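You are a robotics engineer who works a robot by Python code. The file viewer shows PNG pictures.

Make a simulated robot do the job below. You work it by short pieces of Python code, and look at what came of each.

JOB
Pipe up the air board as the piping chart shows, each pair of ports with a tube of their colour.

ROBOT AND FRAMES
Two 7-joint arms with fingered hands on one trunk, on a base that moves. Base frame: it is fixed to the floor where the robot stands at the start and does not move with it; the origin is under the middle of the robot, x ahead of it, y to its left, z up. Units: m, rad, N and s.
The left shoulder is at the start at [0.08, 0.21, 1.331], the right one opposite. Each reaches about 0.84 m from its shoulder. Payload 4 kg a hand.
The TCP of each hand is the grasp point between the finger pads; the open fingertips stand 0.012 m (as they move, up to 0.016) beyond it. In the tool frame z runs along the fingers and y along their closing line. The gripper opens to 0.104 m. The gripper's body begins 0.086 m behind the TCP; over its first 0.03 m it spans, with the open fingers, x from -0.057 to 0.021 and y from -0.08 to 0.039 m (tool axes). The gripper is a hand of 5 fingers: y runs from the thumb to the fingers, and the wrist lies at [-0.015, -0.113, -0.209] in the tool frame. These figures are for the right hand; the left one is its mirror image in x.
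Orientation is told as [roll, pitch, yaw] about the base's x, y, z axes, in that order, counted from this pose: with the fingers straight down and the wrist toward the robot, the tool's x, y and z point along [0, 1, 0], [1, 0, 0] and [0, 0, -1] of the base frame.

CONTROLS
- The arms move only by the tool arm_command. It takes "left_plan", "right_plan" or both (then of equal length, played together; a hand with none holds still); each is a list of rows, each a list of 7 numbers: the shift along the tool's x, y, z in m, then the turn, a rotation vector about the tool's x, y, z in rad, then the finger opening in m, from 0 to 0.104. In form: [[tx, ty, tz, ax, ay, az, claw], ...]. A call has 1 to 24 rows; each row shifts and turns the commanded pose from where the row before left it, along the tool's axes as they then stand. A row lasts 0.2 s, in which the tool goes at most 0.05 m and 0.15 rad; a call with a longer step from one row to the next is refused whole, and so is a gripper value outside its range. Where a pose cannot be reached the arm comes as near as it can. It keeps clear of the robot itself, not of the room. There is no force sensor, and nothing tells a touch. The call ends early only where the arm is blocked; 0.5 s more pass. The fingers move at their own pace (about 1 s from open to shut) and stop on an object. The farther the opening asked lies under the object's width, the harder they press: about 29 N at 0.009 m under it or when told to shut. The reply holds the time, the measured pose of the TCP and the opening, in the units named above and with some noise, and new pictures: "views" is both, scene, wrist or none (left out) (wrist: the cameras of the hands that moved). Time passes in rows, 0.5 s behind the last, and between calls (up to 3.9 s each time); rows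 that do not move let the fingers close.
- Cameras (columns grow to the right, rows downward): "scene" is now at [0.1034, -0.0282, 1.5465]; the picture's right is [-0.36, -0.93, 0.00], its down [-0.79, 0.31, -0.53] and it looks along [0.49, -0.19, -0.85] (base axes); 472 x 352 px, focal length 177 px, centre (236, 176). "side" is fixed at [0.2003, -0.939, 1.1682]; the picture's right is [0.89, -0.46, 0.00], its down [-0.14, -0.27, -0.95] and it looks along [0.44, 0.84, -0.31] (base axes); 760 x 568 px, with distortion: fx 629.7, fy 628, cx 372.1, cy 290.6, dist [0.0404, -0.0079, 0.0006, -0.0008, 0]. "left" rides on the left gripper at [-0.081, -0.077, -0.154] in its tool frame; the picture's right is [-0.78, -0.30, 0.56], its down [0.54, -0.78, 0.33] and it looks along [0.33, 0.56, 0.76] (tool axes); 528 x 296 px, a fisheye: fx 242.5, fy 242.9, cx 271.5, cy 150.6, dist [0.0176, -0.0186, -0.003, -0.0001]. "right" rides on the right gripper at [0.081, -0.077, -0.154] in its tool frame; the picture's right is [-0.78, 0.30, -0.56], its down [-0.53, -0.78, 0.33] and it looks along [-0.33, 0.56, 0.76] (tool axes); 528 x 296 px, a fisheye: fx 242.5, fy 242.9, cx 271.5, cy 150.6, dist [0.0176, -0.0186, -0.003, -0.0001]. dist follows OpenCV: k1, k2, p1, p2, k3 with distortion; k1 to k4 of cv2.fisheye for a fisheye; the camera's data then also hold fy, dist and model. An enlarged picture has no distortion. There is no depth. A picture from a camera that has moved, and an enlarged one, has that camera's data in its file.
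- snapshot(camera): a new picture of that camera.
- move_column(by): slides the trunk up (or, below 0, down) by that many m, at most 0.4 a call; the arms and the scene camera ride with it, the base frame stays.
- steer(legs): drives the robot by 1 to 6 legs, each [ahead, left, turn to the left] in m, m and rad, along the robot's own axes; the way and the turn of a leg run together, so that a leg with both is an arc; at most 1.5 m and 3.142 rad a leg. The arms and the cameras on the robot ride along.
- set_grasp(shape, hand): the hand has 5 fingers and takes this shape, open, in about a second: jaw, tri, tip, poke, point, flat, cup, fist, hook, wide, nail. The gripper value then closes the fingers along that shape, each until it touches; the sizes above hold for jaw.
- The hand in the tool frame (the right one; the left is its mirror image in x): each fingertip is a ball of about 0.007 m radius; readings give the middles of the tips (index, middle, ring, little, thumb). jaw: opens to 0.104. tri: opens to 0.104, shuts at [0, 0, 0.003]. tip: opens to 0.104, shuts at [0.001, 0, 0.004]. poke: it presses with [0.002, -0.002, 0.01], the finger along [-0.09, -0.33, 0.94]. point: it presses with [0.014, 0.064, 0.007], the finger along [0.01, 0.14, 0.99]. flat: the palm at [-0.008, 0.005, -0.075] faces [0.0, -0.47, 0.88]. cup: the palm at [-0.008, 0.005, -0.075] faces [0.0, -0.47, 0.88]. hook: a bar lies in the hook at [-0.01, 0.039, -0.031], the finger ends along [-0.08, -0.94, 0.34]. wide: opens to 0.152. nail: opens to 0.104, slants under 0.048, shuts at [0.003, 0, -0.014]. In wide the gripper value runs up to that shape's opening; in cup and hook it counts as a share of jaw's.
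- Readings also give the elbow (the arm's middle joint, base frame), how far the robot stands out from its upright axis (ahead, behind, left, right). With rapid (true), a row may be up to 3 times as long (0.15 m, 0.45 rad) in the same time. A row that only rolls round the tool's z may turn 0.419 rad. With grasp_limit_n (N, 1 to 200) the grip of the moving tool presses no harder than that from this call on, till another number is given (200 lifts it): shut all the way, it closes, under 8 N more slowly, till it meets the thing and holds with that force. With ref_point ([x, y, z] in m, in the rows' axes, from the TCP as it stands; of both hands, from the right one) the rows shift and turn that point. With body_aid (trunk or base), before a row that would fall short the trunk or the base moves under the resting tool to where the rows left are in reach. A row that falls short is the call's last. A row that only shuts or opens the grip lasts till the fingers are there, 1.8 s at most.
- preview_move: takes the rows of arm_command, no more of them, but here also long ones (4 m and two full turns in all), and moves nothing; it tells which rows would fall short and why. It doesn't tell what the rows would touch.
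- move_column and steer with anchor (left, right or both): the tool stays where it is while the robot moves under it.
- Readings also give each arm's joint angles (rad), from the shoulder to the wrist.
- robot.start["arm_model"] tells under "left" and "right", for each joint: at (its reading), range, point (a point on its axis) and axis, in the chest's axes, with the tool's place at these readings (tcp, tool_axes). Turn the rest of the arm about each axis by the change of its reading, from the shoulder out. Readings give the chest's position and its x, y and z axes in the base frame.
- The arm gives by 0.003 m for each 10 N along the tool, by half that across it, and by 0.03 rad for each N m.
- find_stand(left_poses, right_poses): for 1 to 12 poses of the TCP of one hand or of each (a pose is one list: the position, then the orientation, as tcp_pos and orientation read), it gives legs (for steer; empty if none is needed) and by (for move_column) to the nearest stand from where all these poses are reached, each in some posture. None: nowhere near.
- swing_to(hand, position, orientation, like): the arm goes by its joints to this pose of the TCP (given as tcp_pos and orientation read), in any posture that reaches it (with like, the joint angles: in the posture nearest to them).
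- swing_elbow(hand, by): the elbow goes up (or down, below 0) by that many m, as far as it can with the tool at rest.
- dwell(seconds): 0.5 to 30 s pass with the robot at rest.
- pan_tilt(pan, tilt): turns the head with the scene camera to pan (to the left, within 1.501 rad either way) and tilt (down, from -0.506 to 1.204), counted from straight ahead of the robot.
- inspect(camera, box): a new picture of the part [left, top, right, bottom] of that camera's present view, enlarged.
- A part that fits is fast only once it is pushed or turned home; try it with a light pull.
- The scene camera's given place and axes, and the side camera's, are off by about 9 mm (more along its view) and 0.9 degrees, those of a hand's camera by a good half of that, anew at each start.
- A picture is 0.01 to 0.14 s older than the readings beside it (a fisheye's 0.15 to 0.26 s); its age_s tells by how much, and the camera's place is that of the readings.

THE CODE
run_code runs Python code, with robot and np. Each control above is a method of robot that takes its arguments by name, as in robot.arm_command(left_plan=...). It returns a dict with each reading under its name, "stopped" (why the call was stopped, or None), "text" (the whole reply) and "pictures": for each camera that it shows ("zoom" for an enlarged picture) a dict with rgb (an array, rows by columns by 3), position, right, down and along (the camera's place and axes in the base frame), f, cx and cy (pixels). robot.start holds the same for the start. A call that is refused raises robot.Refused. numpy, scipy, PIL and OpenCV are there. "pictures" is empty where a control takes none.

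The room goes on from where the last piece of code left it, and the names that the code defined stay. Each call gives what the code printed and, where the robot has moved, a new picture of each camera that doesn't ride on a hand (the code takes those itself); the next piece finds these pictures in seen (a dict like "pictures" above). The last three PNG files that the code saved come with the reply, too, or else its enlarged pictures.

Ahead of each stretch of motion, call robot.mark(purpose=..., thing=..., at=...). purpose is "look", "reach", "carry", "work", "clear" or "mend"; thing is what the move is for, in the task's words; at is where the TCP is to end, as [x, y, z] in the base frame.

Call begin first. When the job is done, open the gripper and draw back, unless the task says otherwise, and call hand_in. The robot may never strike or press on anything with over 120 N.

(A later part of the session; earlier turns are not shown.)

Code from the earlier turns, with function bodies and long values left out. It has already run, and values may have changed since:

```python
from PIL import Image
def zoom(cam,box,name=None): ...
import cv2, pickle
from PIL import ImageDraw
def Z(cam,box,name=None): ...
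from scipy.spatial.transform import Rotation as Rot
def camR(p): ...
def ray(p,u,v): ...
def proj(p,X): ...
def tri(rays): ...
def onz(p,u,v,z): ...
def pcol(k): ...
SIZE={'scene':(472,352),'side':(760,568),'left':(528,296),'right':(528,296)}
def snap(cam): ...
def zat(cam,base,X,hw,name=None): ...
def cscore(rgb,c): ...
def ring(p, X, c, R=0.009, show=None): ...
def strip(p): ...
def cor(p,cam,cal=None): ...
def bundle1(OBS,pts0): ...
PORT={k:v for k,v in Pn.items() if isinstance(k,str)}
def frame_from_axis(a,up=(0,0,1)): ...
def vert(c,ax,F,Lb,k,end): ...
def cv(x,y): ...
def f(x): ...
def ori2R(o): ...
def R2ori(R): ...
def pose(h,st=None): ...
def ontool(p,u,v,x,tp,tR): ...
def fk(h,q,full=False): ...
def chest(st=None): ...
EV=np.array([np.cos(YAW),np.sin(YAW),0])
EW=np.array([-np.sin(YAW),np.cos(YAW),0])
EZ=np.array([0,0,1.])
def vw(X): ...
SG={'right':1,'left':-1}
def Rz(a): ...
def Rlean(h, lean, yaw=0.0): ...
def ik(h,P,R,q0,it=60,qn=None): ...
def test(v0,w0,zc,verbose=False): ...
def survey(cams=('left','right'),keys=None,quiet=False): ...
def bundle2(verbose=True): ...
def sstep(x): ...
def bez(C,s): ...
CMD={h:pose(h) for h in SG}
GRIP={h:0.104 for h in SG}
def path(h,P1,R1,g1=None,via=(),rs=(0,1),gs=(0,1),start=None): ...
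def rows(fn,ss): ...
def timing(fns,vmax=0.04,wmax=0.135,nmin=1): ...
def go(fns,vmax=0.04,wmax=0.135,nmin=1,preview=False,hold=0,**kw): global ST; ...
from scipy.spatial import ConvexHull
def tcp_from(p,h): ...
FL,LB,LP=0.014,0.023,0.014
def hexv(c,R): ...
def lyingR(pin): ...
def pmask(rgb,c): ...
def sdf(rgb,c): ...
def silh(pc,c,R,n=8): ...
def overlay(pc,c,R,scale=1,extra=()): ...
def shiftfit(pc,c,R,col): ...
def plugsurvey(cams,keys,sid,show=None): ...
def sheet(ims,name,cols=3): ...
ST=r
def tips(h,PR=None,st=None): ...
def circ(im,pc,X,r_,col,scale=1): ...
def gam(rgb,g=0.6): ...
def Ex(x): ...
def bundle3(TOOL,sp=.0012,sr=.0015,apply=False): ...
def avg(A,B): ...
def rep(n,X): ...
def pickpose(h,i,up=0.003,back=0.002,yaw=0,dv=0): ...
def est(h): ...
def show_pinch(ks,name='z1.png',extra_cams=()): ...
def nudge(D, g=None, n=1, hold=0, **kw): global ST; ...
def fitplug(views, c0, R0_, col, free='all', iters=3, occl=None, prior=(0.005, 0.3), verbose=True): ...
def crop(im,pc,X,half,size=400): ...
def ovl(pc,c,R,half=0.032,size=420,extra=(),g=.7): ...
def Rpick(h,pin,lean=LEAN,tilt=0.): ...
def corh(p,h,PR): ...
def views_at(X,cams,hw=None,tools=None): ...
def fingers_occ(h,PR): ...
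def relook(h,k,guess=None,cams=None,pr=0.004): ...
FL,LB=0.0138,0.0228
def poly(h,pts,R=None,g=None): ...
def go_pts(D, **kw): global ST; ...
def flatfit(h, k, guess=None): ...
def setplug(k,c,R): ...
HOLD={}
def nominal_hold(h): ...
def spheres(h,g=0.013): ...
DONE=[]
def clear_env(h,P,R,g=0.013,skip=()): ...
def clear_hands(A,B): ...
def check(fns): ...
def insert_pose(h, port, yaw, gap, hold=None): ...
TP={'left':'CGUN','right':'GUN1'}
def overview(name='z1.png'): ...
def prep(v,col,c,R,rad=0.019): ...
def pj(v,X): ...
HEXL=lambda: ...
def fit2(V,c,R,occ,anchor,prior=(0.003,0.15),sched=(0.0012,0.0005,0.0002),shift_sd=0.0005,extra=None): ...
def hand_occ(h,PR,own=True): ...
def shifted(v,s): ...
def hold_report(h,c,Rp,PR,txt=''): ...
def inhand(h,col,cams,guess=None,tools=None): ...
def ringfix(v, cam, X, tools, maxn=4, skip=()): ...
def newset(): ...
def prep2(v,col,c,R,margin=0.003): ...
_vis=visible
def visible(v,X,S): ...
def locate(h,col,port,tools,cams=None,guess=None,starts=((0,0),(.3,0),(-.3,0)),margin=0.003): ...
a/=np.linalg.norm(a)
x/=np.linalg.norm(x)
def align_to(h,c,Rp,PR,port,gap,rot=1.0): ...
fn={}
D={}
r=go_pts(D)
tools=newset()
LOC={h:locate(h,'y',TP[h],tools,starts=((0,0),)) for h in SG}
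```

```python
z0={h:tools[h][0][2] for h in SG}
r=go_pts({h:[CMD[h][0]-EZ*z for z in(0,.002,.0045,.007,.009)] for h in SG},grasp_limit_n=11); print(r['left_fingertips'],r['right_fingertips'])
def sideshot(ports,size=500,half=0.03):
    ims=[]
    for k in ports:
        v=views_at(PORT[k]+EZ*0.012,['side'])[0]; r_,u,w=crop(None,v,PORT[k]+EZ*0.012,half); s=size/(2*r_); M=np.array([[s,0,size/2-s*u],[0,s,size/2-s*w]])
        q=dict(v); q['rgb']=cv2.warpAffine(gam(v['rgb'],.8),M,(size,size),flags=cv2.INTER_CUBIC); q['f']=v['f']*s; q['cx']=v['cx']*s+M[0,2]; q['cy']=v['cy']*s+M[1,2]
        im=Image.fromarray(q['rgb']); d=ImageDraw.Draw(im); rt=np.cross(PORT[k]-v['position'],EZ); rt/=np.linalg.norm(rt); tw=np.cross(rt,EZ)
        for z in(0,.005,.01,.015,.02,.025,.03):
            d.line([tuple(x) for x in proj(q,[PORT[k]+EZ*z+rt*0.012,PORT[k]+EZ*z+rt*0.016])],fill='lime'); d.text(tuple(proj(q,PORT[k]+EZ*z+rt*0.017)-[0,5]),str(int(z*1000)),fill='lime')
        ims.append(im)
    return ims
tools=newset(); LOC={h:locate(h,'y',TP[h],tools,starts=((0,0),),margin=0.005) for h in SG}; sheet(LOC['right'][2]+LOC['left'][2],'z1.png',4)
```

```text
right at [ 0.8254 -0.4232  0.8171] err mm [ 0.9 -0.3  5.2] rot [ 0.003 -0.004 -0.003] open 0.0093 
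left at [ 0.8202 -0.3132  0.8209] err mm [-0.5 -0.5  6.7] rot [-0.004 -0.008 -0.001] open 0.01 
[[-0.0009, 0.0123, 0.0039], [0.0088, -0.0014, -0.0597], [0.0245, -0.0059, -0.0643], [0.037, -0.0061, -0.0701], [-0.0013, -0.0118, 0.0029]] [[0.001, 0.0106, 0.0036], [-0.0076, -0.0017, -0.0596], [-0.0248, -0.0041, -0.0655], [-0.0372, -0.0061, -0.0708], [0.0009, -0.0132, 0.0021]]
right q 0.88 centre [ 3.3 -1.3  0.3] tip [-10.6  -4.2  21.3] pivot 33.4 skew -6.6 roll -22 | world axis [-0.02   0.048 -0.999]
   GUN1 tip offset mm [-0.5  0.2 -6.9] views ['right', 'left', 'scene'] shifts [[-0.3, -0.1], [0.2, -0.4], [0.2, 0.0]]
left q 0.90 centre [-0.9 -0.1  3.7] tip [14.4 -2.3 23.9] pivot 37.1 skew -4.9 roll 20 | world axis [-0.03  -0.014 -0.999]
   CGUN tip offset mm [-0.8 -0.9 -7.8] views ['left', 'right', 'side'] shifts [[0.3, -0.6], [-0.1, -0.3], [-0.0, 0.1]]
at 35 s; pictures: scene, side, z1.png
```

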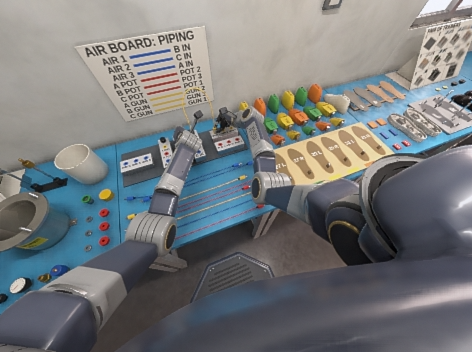

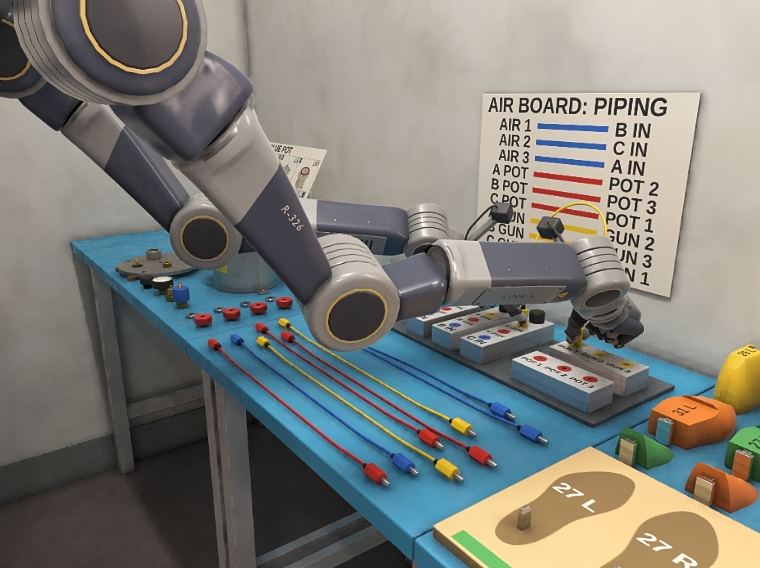

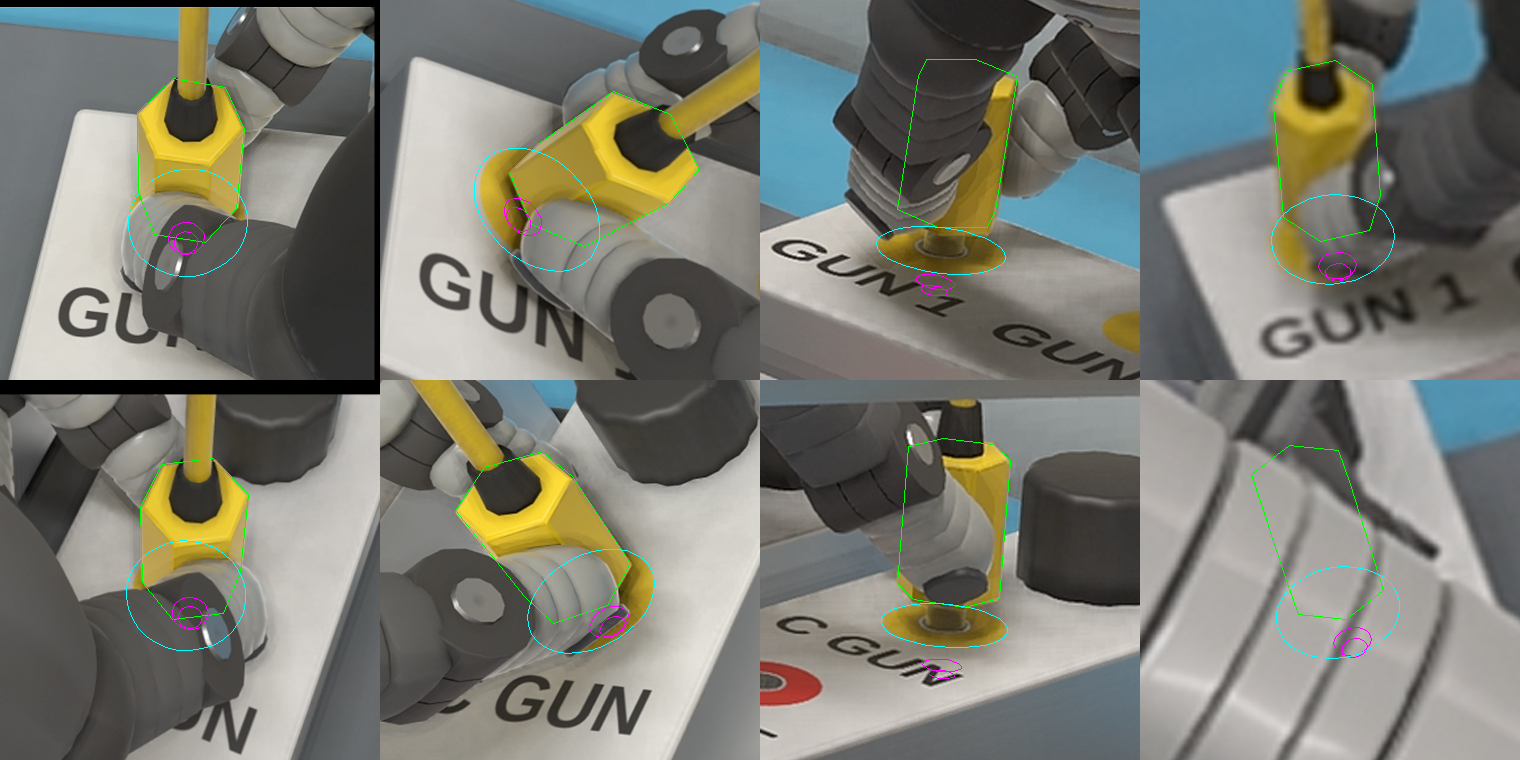

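```python
sheet(sideshot(['GUN1','CGUN'],700,0.028),'z1.png',2)
for h in SG:
    P,R=tcp_from(snap(h),h); print(h,vw(P-CMD[h][0])*1000,Rot.from_matrix(R@CMD[h][1].T).as_rotvec(), 'tips over port',[np.round(vw(t-PORT[TP[h]])*1000,1) for t in tips(h,tools[h])[[0,4]]],clear_env(h,*tools[h]))
print(ST['chest position'],ST['chest axes'])
```

```text
right [0.2646 0.2181 5.5819] [ 0.0031 -0.0067 -0.0007] tips over port [array([12.1, -3.1, 15.5]), array([-11.6,   0.1,  14.6])] (np.float64(0.005243369689229234), 'GUN')
left [0.3579 0.0654 5.7943] [-0.0035 -0.0083 -0.001 ] tips over port [array([ 9.5,  7.4, 18.1]), array([-9.2, -7.9, 17.9])] (np.float64(0.0057610939374455605), 'knobC')
[0.1514, -0.2391, 1.2113] [[0.9906, 0.1371, -0.0009], [-0.1371, 0.9906, 0.0004], [0.001, -0.0002, 1.0]]
at 35 s; pictures: z1.png
```

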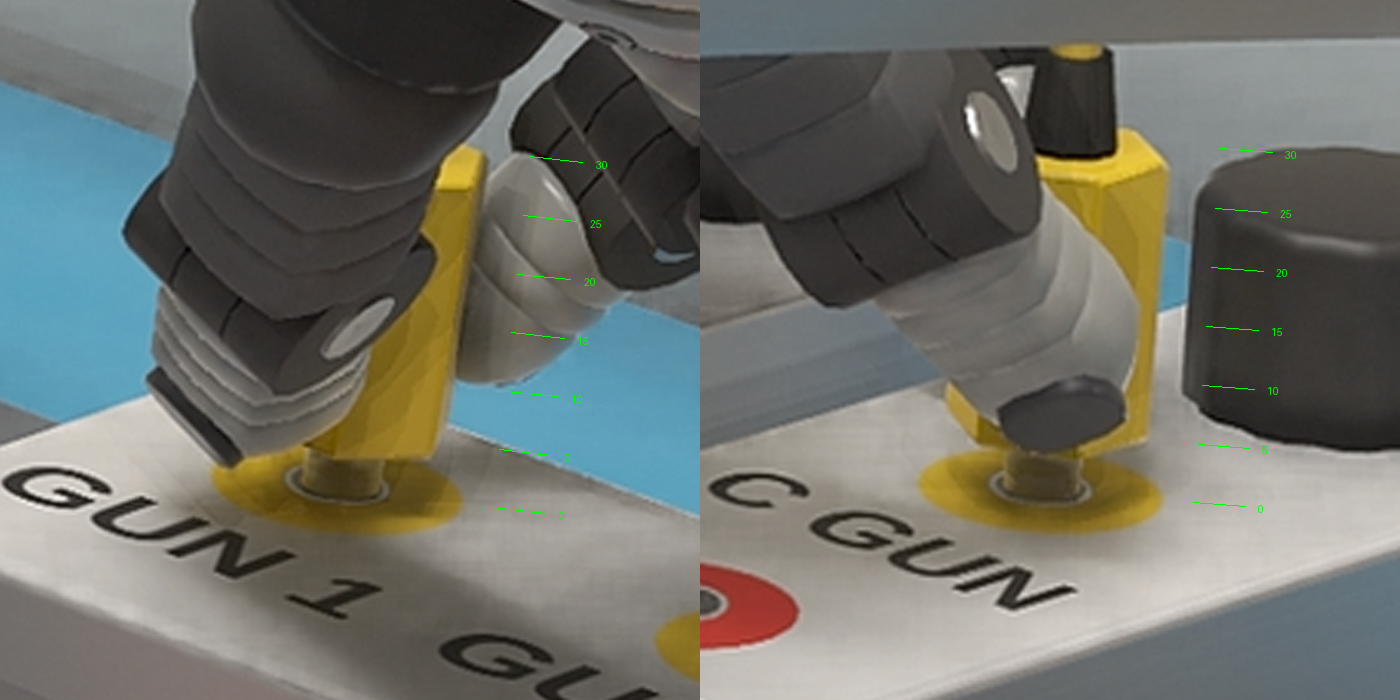

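```python
r=go_pts({h:[CMD[h][0]-EZ*z for z in(0,.0015,.003,.005)] for h in SG},grasp_limit_n=18); print(r['left_fingertips'],r['right_fingertips'])
sheet(sideshot(['GUN1','CGUN'],700,0.028),'z1.png',2)
for h in SG: print(h,'tips over port',[np.round(vw(t-PORT[TP[h]])*1000,1) for t in tips(h,est(h)[0])[[0,4]]])
print(ST['chest position'],ST['chest axes'])
```

```text
right at [ 0.8257 -0.4233  0.8151] err mm [ 1.1 -0.4  8.2] rot [ 0.005 -0.007 -0.004] open 0.008 
left at [ 0.8206 -0.3133  0.8162] err mm [-0.1 -0.5  7. ] rot [-0.004 -0.009  0.001] open 0.0093 
[[-0.002, 0.0125, 0.0041], [0.0088, -0.0014, -0.0597], [0.0245, -0.0059, -0.0643], [0.037, -0.0061, -0.0701], [-0.0006, -0.0109, 0.0023]] [[0.0011, 0.0096, 0.0037], [-0.0076, -0.0017, -0.0596], [-0.0248, -0.0041, -0.0655], [-0.0372, -0.0061, -0.0708], [0.0017, -0.0115, 0.0025]]
right tips over port [array([12.3, -3.2, 13.8]), array([-8.5,  0.2, 13.2])]
left tips over port [array([ 9.9,  6.5, 14.1]), array([-9.5, -6.8, 13.5])]
[0.15, -0.2398, 1.2119] [[0.9906, 0.1371, -0.0001], [-0.1371, 0.9906, 0.0002], [0.0001, -0.0002, 1.0]]
at 37 s; pictures: scene, side, z1.png
```

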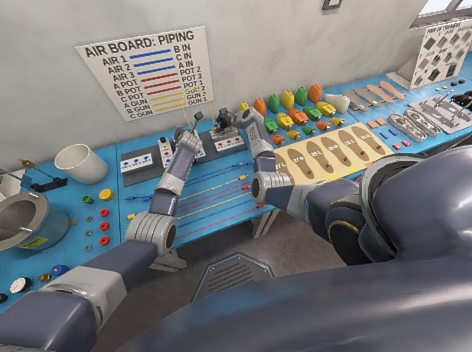

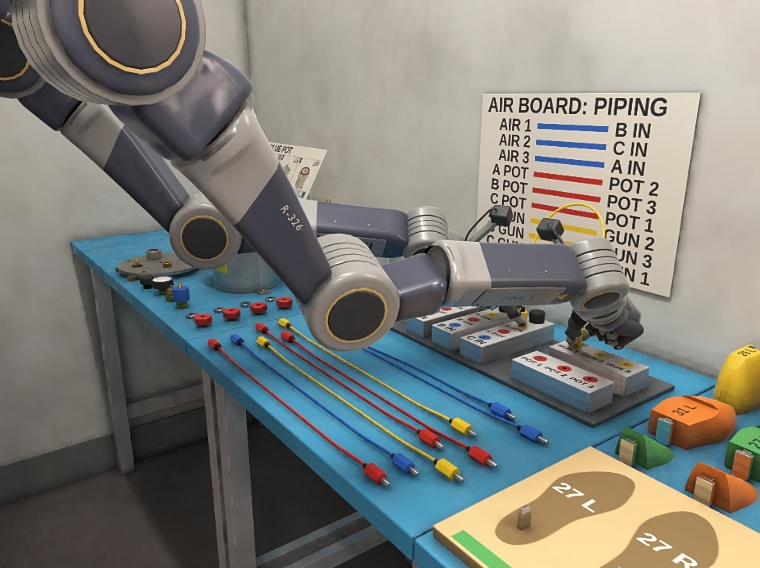

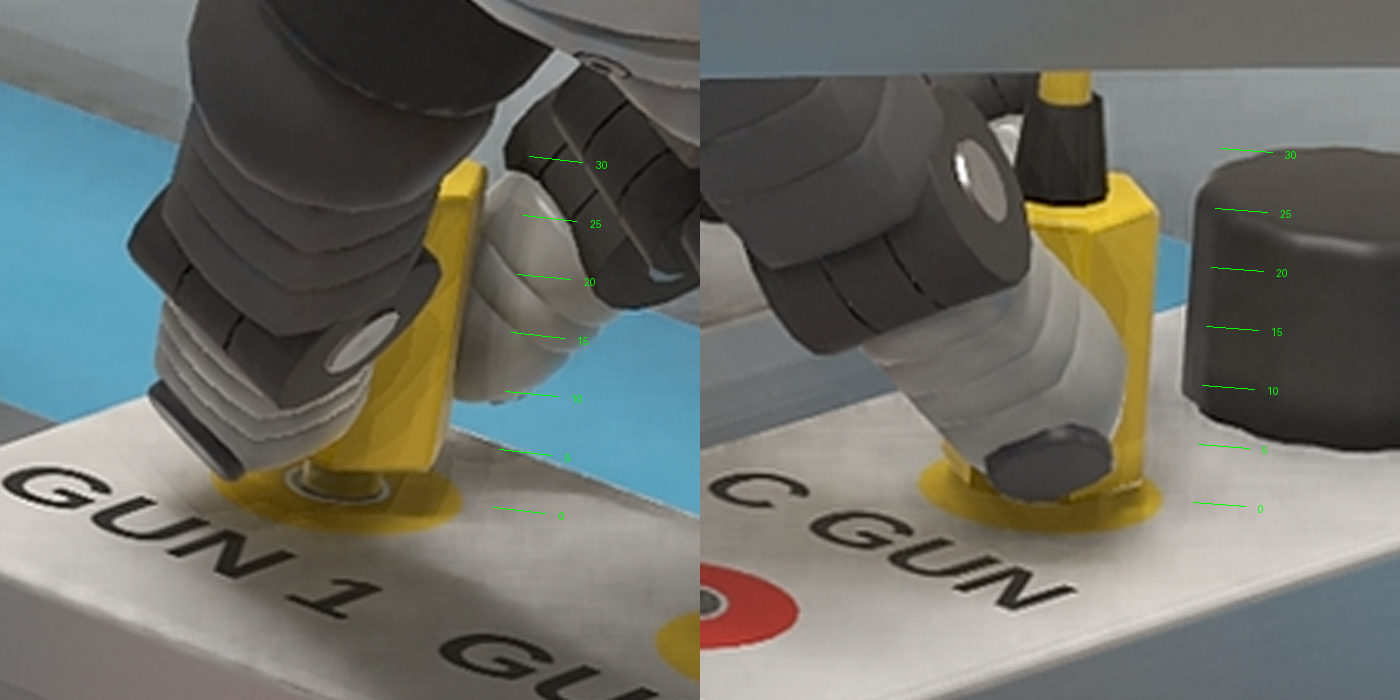

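```python
tools=newset(); LOC={h:locate(h,'y',TP[h],tools,starts=((0,0),),margin=0.005) for h in SG}; sheet(LOC['right'][2]+LOC['left'][2],'z1.png',4)
for h in SG: print(h,'centre over port',np.round(vw(LOC[h][0]-PORT[TP[h]])*1000,1))
```

```text
right q 0.79 centre [ 4.3 -2.3 -0. ] tip [-9.9 -5.7 20.7] pivot 34.5 skew -7.7 roll -23 | world axis [-0.037  0.035 -0.999]
   GUN1 tip offset mm [-0.6  0.2 -7.8] views ['right', 'left', 'scene'] shifts [[-0.4, -0.0], [-0.3, -0.4], [0.2, -0.0]]
left q 1.00 centre [-1.3  0.3  2.8] tip [13.6 -1.2 23.3] pivot 35.8 skew -3.6 roll 19 | world axis [ 0.005 -0.018 -1.   ]
   CGUN tip offset mm [ -0.2  -0.7 -11.3] views ['left', 'right', 'side'] shifts [[0.6, -0.2], [-0.1, -0.0], [-0.0, 0.0]]
right centre over port [ 0.3 -0.7 17.6]
left centre over port [-0.4 -0.3 14.1]
at 37 s; pictures: z1.png
```

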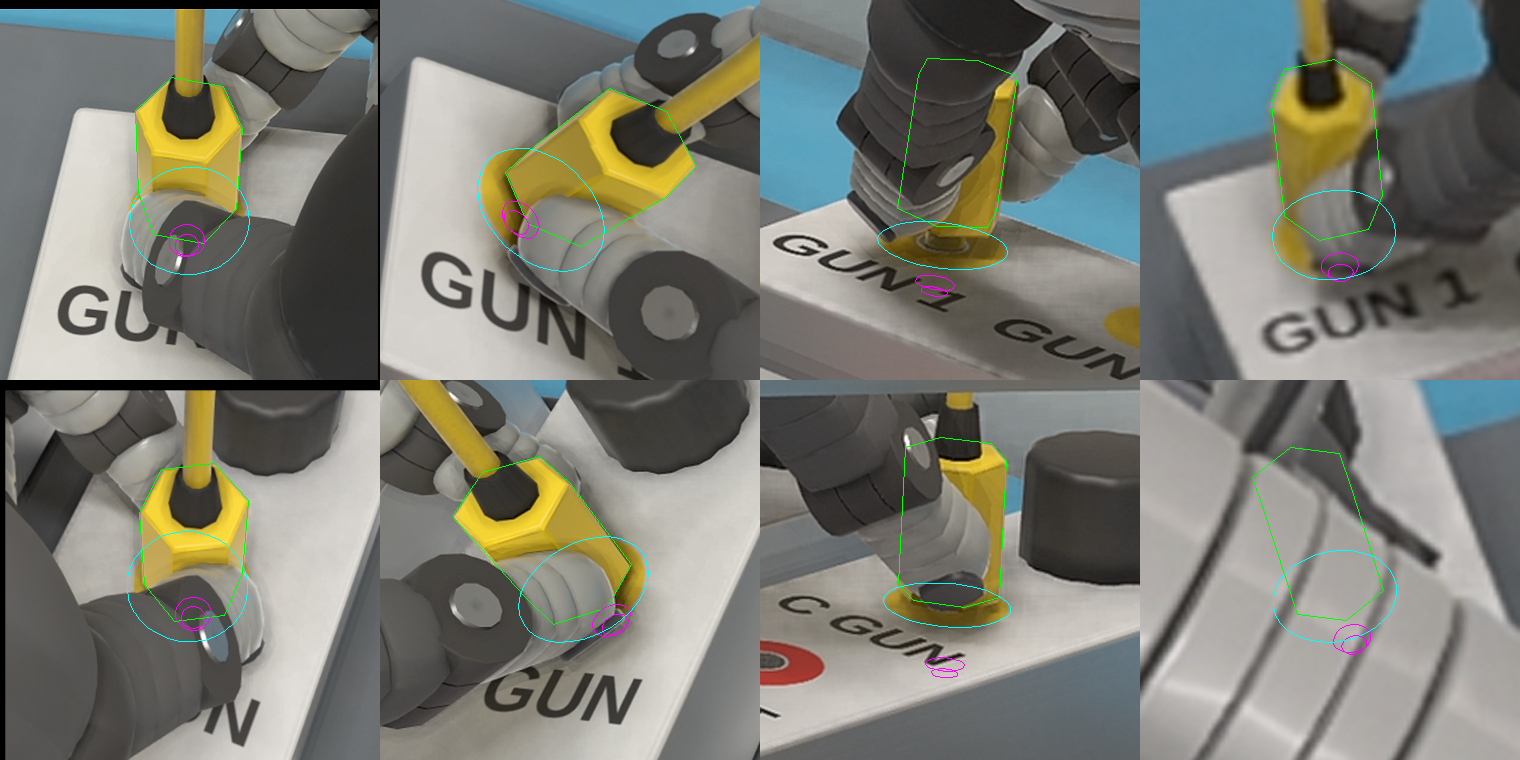

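```python
a=LOC['right'][1][:,2]; dR=Ex(np.cross(a,-EZ)*0.8); P,R=CMD['right']; piv=PORT['GUN1']-EZ*0.004; Pt=tools['right'][0]
sh=dR@(Pt-piv)+piv-Pt+(-EV+EW)*0.0005; print(vw(sh))
fn={'right':path('right',P+sh-EZ*0.002,dR@R,via=[P+sh,P+sh],rs=(0,.5)),'left':path('left',CMD['left'][0]-EZ*0.003+EV*0.0004,CMD['left'][1])}
r=go(fn,nmin=3,hold=1); print(r['left_fingertips'],r['right_fingertips'])
sheet(sideshot(['GUN1','CGUN'],700,0.028),'z1.png',2)
for h in SG: print(h,'tips over port',[np.round(vw(t-PORT[TP[h]])*1000,1) for t in tips(h,est(h)[0])[[0,4]]])
print(ST['chest position'],ST['chest axes'])
```

```text
[-0.0011  0.001   0.0002]
right 4 rows; at [ 0.8252 -0.4228  0.8137] err mm [ 1.8 -1.   8.6] rot [ 0.007 -0.002 -0.005] open 0.0081 q [-0.038, 0.733, 0.393, 0.759, 0.518, -0.784, -0.257]
left 4 rows; at [ 0.8201 -0.3133  0.8155] err mm [-1.  -0.5  9.3] rot [-0.006 -0.011  0.001] open 0.0093 q [-0.461, 0.805, -0.075, 0.627, -0.641, -0.719, 1.773]
[[-0.002, 0.0125, 0.0041], [0.0088, -0.0014, -0.0597], [0.0245, -0.0059, -0.0643], [0.037, -0.0061, -0.0701], [-0.0011, -0.0103, 0.0024]] [[0.0011, 0.0096, 0.0037], [-0.0076, -0.0017, -0.0596], [-0.0248, -0.0041, -0.0655], [-0.0372, -0.0061, -0.0708], [0.0017, -0.0115, 0.0025]]
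right tips over port [array([10.9, -2.4, 11.6]), array([-9.9,  1. , 10.4])]
left tips over port [array([ 9.9,  6.5, 13.3]), array([-8.7, -6.8, 12.9])]
[0.1496, -0.2399, 1.2119] [[0.9906, 0.1371, 0.0002], [-0.1371, 0.9906, 0.0003], [-0.0002, -0.0003, 1.0]]
at 38 s; pictures: scene, side, z1.png
```

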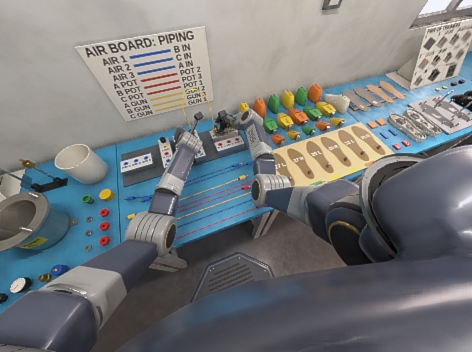

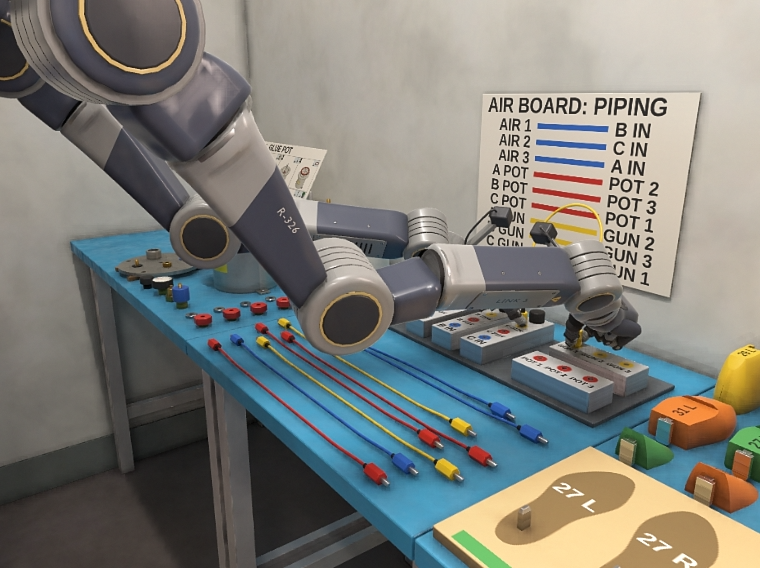

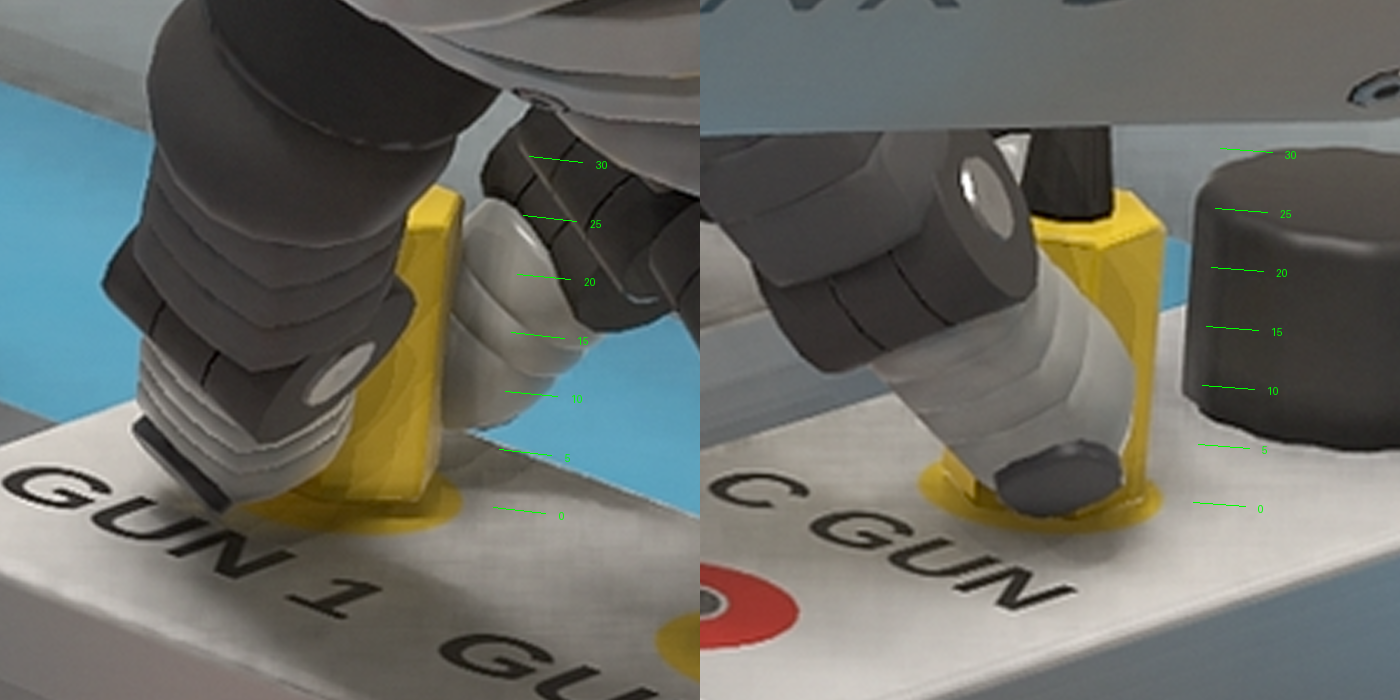

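```python
r=go_pts({'right':[CMD['right'][0]-EZ*z for z in(.0015,.003,.0045)],'left':[CMD['left'][0]-EZ*z for z in(.001,.002,.0025)]},grasp_limit_n=22); print(r['left_fingertips'],r['right_fingertips'])
sheet(sideshot(['GUN1','CGUN'],700,0.028),'z1.png',2)
for h in SG: print(h,'tips over port',[np.round(vw(t-PORT[TP[h]])*1000,1) for t in tips(h,est(h)[0])[[0,4]]])
print(ST['chest position'],ST['chest axes'])
```

```text
right at [ 0.8251 -0.4229  0.8135] err mm [ 1.7 -1.1 12.9] rot [ 0.008 -0.005 -0.007] open 0.0084 
left at [ 0.8201 -0.3137  0.8153] err mm [-1.  -0.9 11.6] rot [-0.007 -0.014 -0.003] open 0.0088 
[[0.0, 0.0113, 0.0041], [0.0088, -0.0014, -0.0597], [0.0245, -0.0059, -0.0643], [0.037, -0.0061, -0.0701], [-0.0008, -0.0094, 0.0016]] [[0.0011, 0.0096, 0.0037], [-0.0081, -0.0016, -0.0574], [-0.0248, -0.0041, -0.0655], [-0.0372, -0.0061, -0.0708], [0.0017, -0.0115, 0.0025]]
right tips over port [array([11.2, -2.2, 11.3]), array([-9.6,  1.2, 10.1])]
left tips over port [array([ 8.7,  6.4, 11.6]), array([-7.9, -6.3, 12.9])]
[0.1476, -0.2413, 1.2109] [[0.9906, 0.1371, 0.0012], [-0.1371, 0.9906, 0.0001], [-0.0011, -0.0003, 1.0]]
at 39 s; pictures: scene, side, z1.png
```

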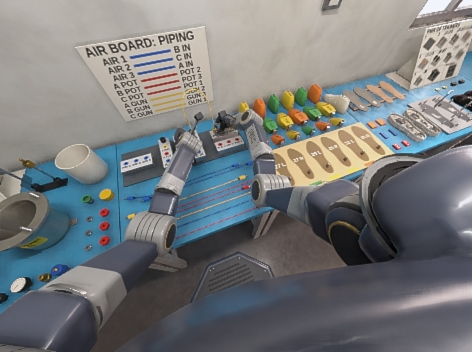

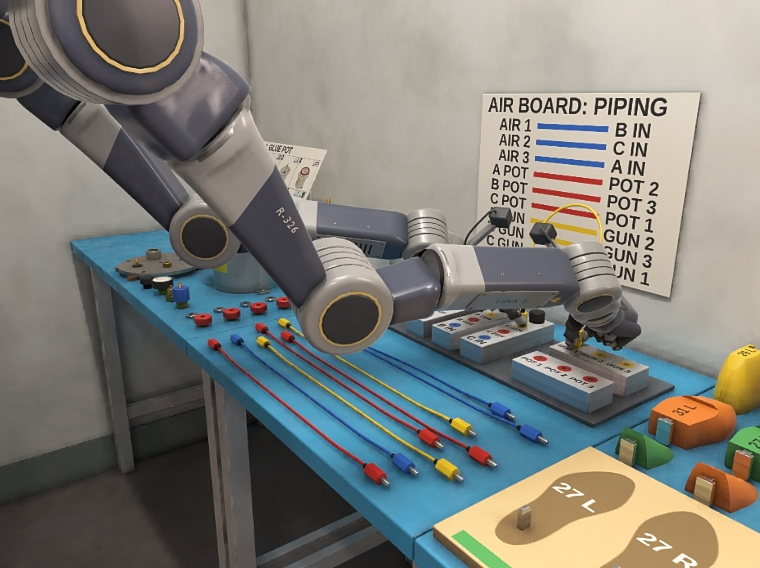

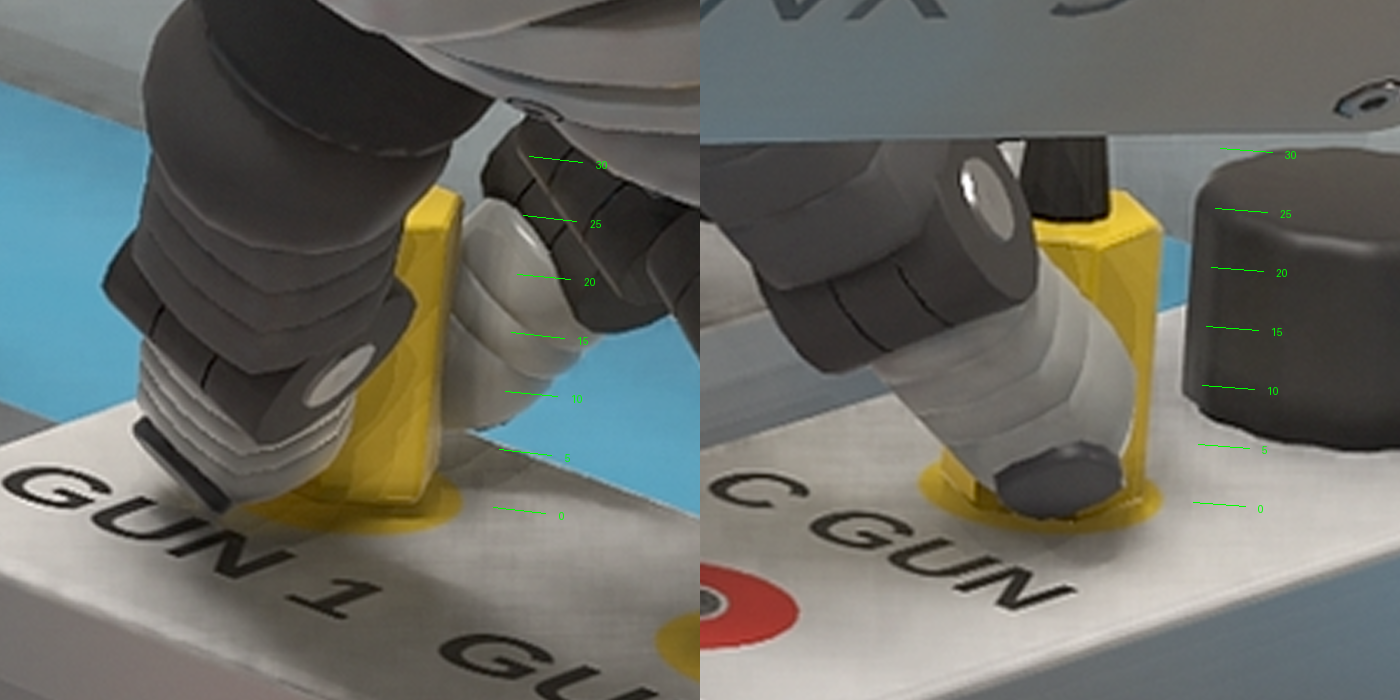

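```python
tools=newset(); LOC={h:locate(h,'y',TP[h],tools,starts=((0,0),),margin=0.005) for h in SG}
ims=[]
for h in SG:
    k=TP[h]; c=PORT[k]+EZ*(LB/2+0.001); Rp=LOC[h][1]; Rp=Ex(np.cross(Rp[:,2],-EZ))@Rp
    for cam in('side','left' if h=='right' else 'right'):
        v=views_at(c,[cam],tools=tools)[0]; ims.append(ovl(v,c,Rp,0.022,500))
sheet(ims,'z1.png',2)
```

```text
right q 0.82 centre [ 3.6 -1.3  0.5] tip [-10.9  -4.6  21.1] pivot 35.0 skew -7.3 roll -23 | world axis [-0.006 -0.001 -1.   ]
   GUN1 tip offset mm [ -0.   -0.1 -11.3] views ['right', 'left', 'side', 'scene'] shifts [[-0.4, 0.1], [0.4, -0.7], [0.1, 0.0], [0.1, -0.0]]
left q 1.00 centre [-0.6  0.2  2.4] tip [14.5 -1.6 22.7] pivot 36.7 skew -4.1 roll 21 | world axis [-0.008 -0.013 -1.   ]
   CGUN tip offset mm [ -0.5  -0.7 -12.7] views ['left', 'right', 'side'] shifts [[0.9, -0.6], [0.1, -0.1], [-0.1, 0.0]]
at 39 s; pictures: z1.png
```

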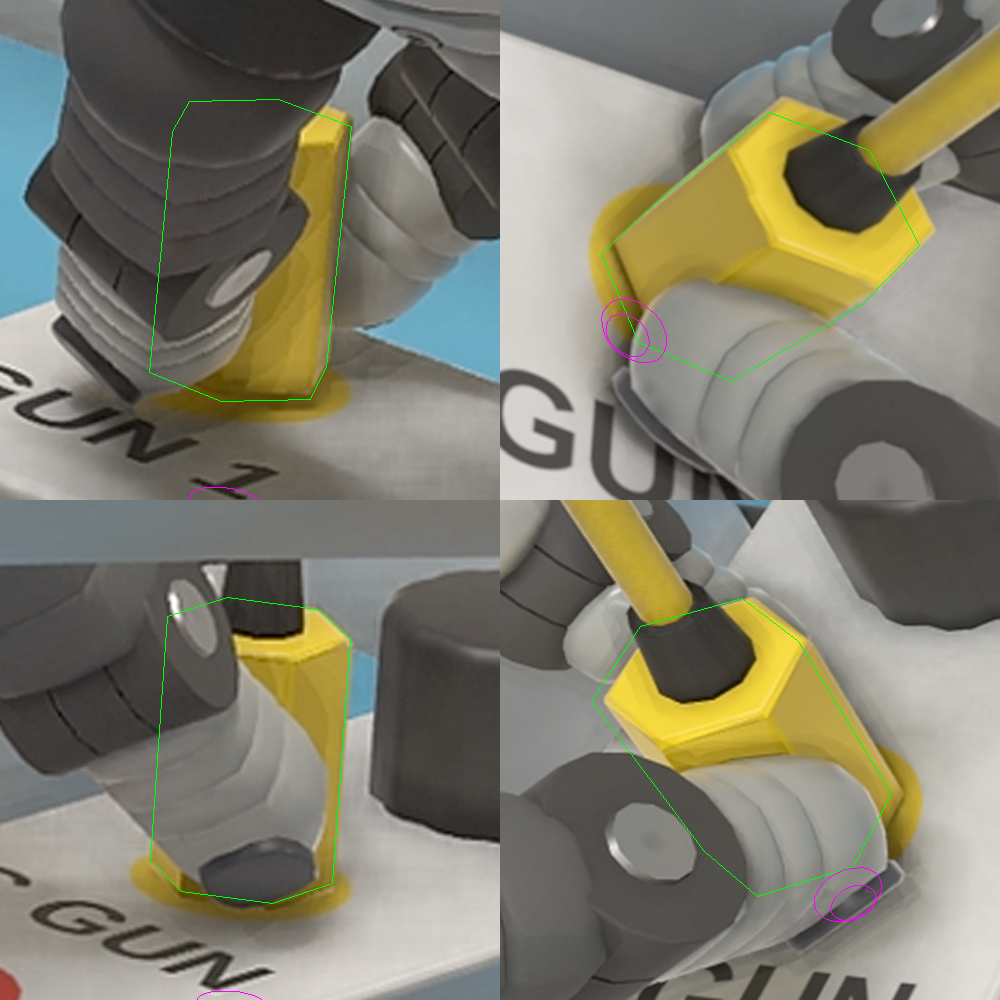

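```python
r=go_pts({'right':[CMD['right'][0]+EZ*z+(EV*0.0012-EW*0.0008)*t for z,t in((.005,.3),(.011,.7),(.0145,1))],'left':[CMD['left'][0]+EZ*z-(EV+EW)*0.0006*t for z,t in((.005,.3),(.010,.7),(.0135,1))]}); print(r['left_fingertips'],r['right_fingertips'])
sheet(sideshot(['GUN1','CGUN'],700,0.028),'z1.png',2)
print(ST['chest position'],ST['chest axes'])
```

```text
right at [ 0.825  -0.4228  0.8136] err mm [ 0.4 -0.2 -1.5] rot [ 0.002  0.01  -0.002] open 0.0079 
left at [ 0.8204 -0.3129  0.8156] err mm [-0.2  0.5 -1.6] rot [-0.    -0.001  0.001] open 0.0086 
[[0.0, 0.0113, 0.0041], [0.0088, -0.0014, -0.0597], [0.0245, -0.0059, -0.0643], [0.037, -0.0061, -0.0701], [-0.0001, -0.0095, 0.0019]] [[0.0011, 0.0096, 0.0037], [-0.0081, -0.0016, -0.0574], [-0.0248, -0.0041, -0.0655], [-0.0372, -0.0061, -0.0708], [-0.0004, -0.012, 0.0024]]
[0.1542, -0.2411, 1.2105] [[0.9905, 0.1372, -0.0037], [-0.1372, 0.9905, 0.0007], [0.0037, -0.0002, 1.0]]
at 40 s; pictures: scene, side, z1.png
```

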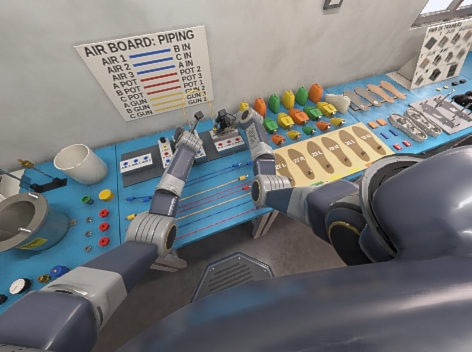

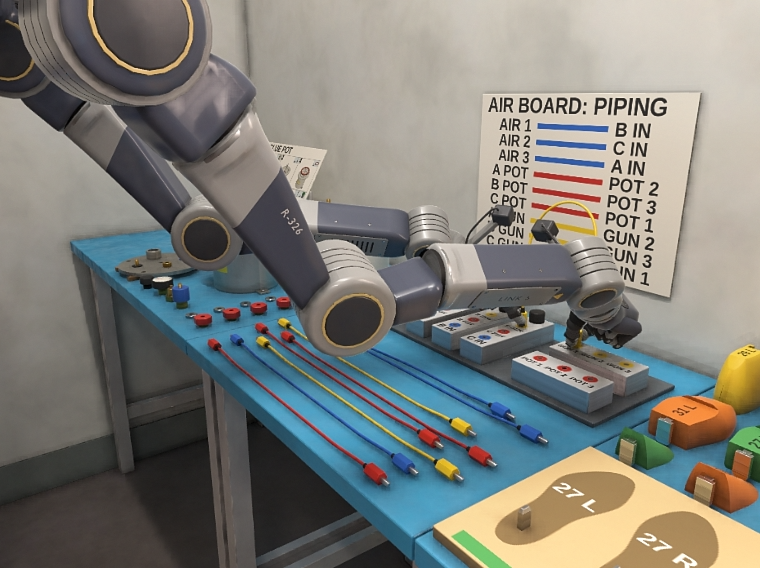

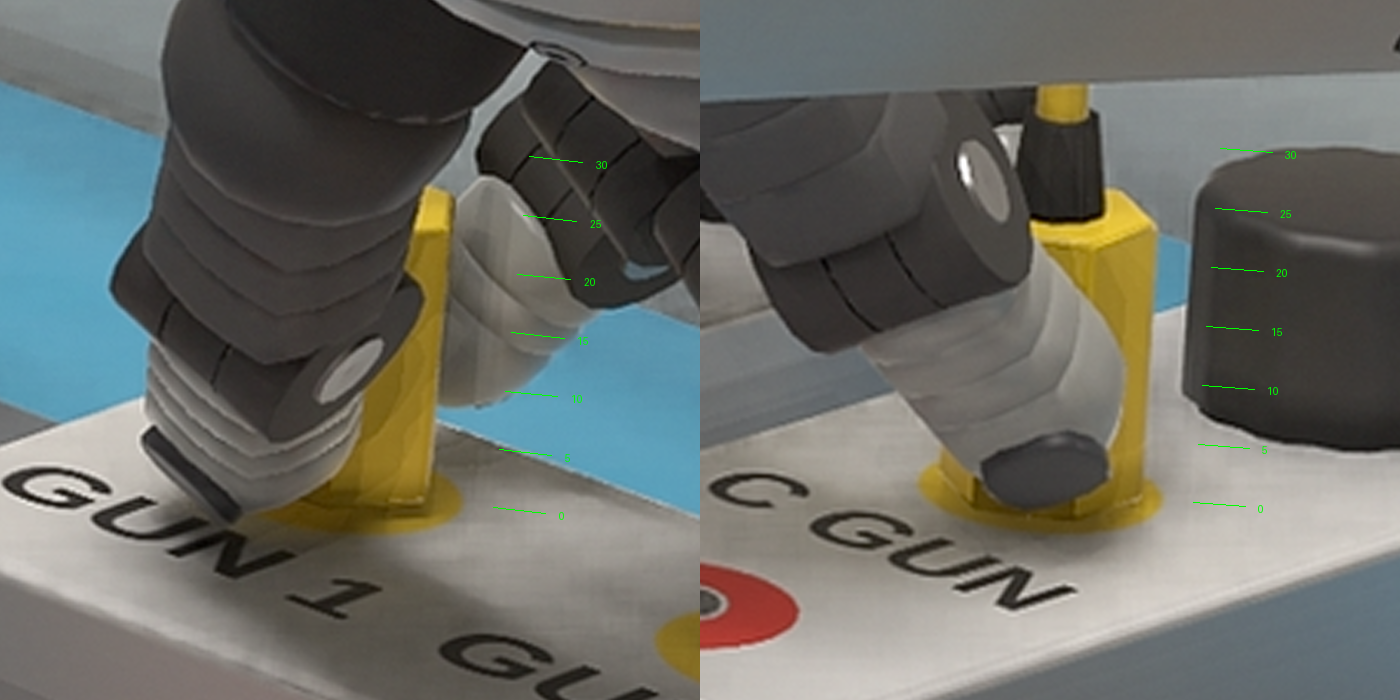

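```python
robot.mark(purpose='clear',thing='yellow tube',at=[float(a) for a in PORT['GUN1']+EZ*0.04])
for h in SG: CMD[h]=est(h)[0]
fn={h:path(h,CMD[h][0]+EZ*0.006,CMD[h][1],0.021,via=[CMD[h][0],CMD[h][0]],gs=(0,.01)) for h in SG}
pl={h:[[0,0,0,0,0,0,0.021],[*map(float,CMD[h][1].T@(EZ*0.005)),0,0,0,0.021]] for h in SG}
r=robot.arm_command(left_plan=pl['left'],right_plan=pl['right']); ST=r
for h in SG: GRIP[h]=0.021; CMD[h]=est(h)[0]; print(h,r[h+'_gripper_width'],[np.round(vw(t-PORT[TP[h]])*1000,1) for t in tips(h,CMD[h])[[0,4]]])
tools=newset(); LOC={h:locate(h,'y',TP[h],tools,starts=((0,0),(.3,0)),guess=(tools[h][1].T@(PORT[TP[h]]+EZ*0.0128-tools[h][0]),tools[h][1].T@LOC[h][1])) for h in SG}; sheet(LOC['right'][2]+LOC['left'][2],'z2.png',4)
sheet(sideshot(['GUN1','CGUN'],700,0.028),'z1.png',2)
```

```text
right 0.0236 [array([19.3, -3.9, 19.8]), array([-18.7,   2.4,  16. ])]
left 0.0227 [array([13.1, 11. , 20. ]), array([-16.2, -11.1,  19. ])]
right q 0.89 centre [-2.2 -2.1  7. ] tip [-16.   -4.8  28.2] pivot 33.1 skew -5.9 roll -18 | world axis [ 0.012  0.024 -1.   ]
   GUN1 tip offset mm [  0.   -0.1 -11.7] views ['right', 'left', 'side', 'scene'] shifts [[0.9, -0.5], [-0.3, -0.3], [-0.2, 0.0], [0.1, 0.1]]
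left q 1.00 centre [ 3.8  1.9 10.1] tip [18.5  0.2 30.7] pivot 35.4 skew -3.7 roll 23 | world axis [-0.003 -0.02  -1.   ]
   CGUN tip offset mm [  0.5  -0.  -13.1] views ['left', 'right', 'side'] shifts [[0.3, 0.6], [0.5, -0.6], [-0.2, 0.1]]
at 42 s; pictures: scene, side, z2.png, z1.png
```

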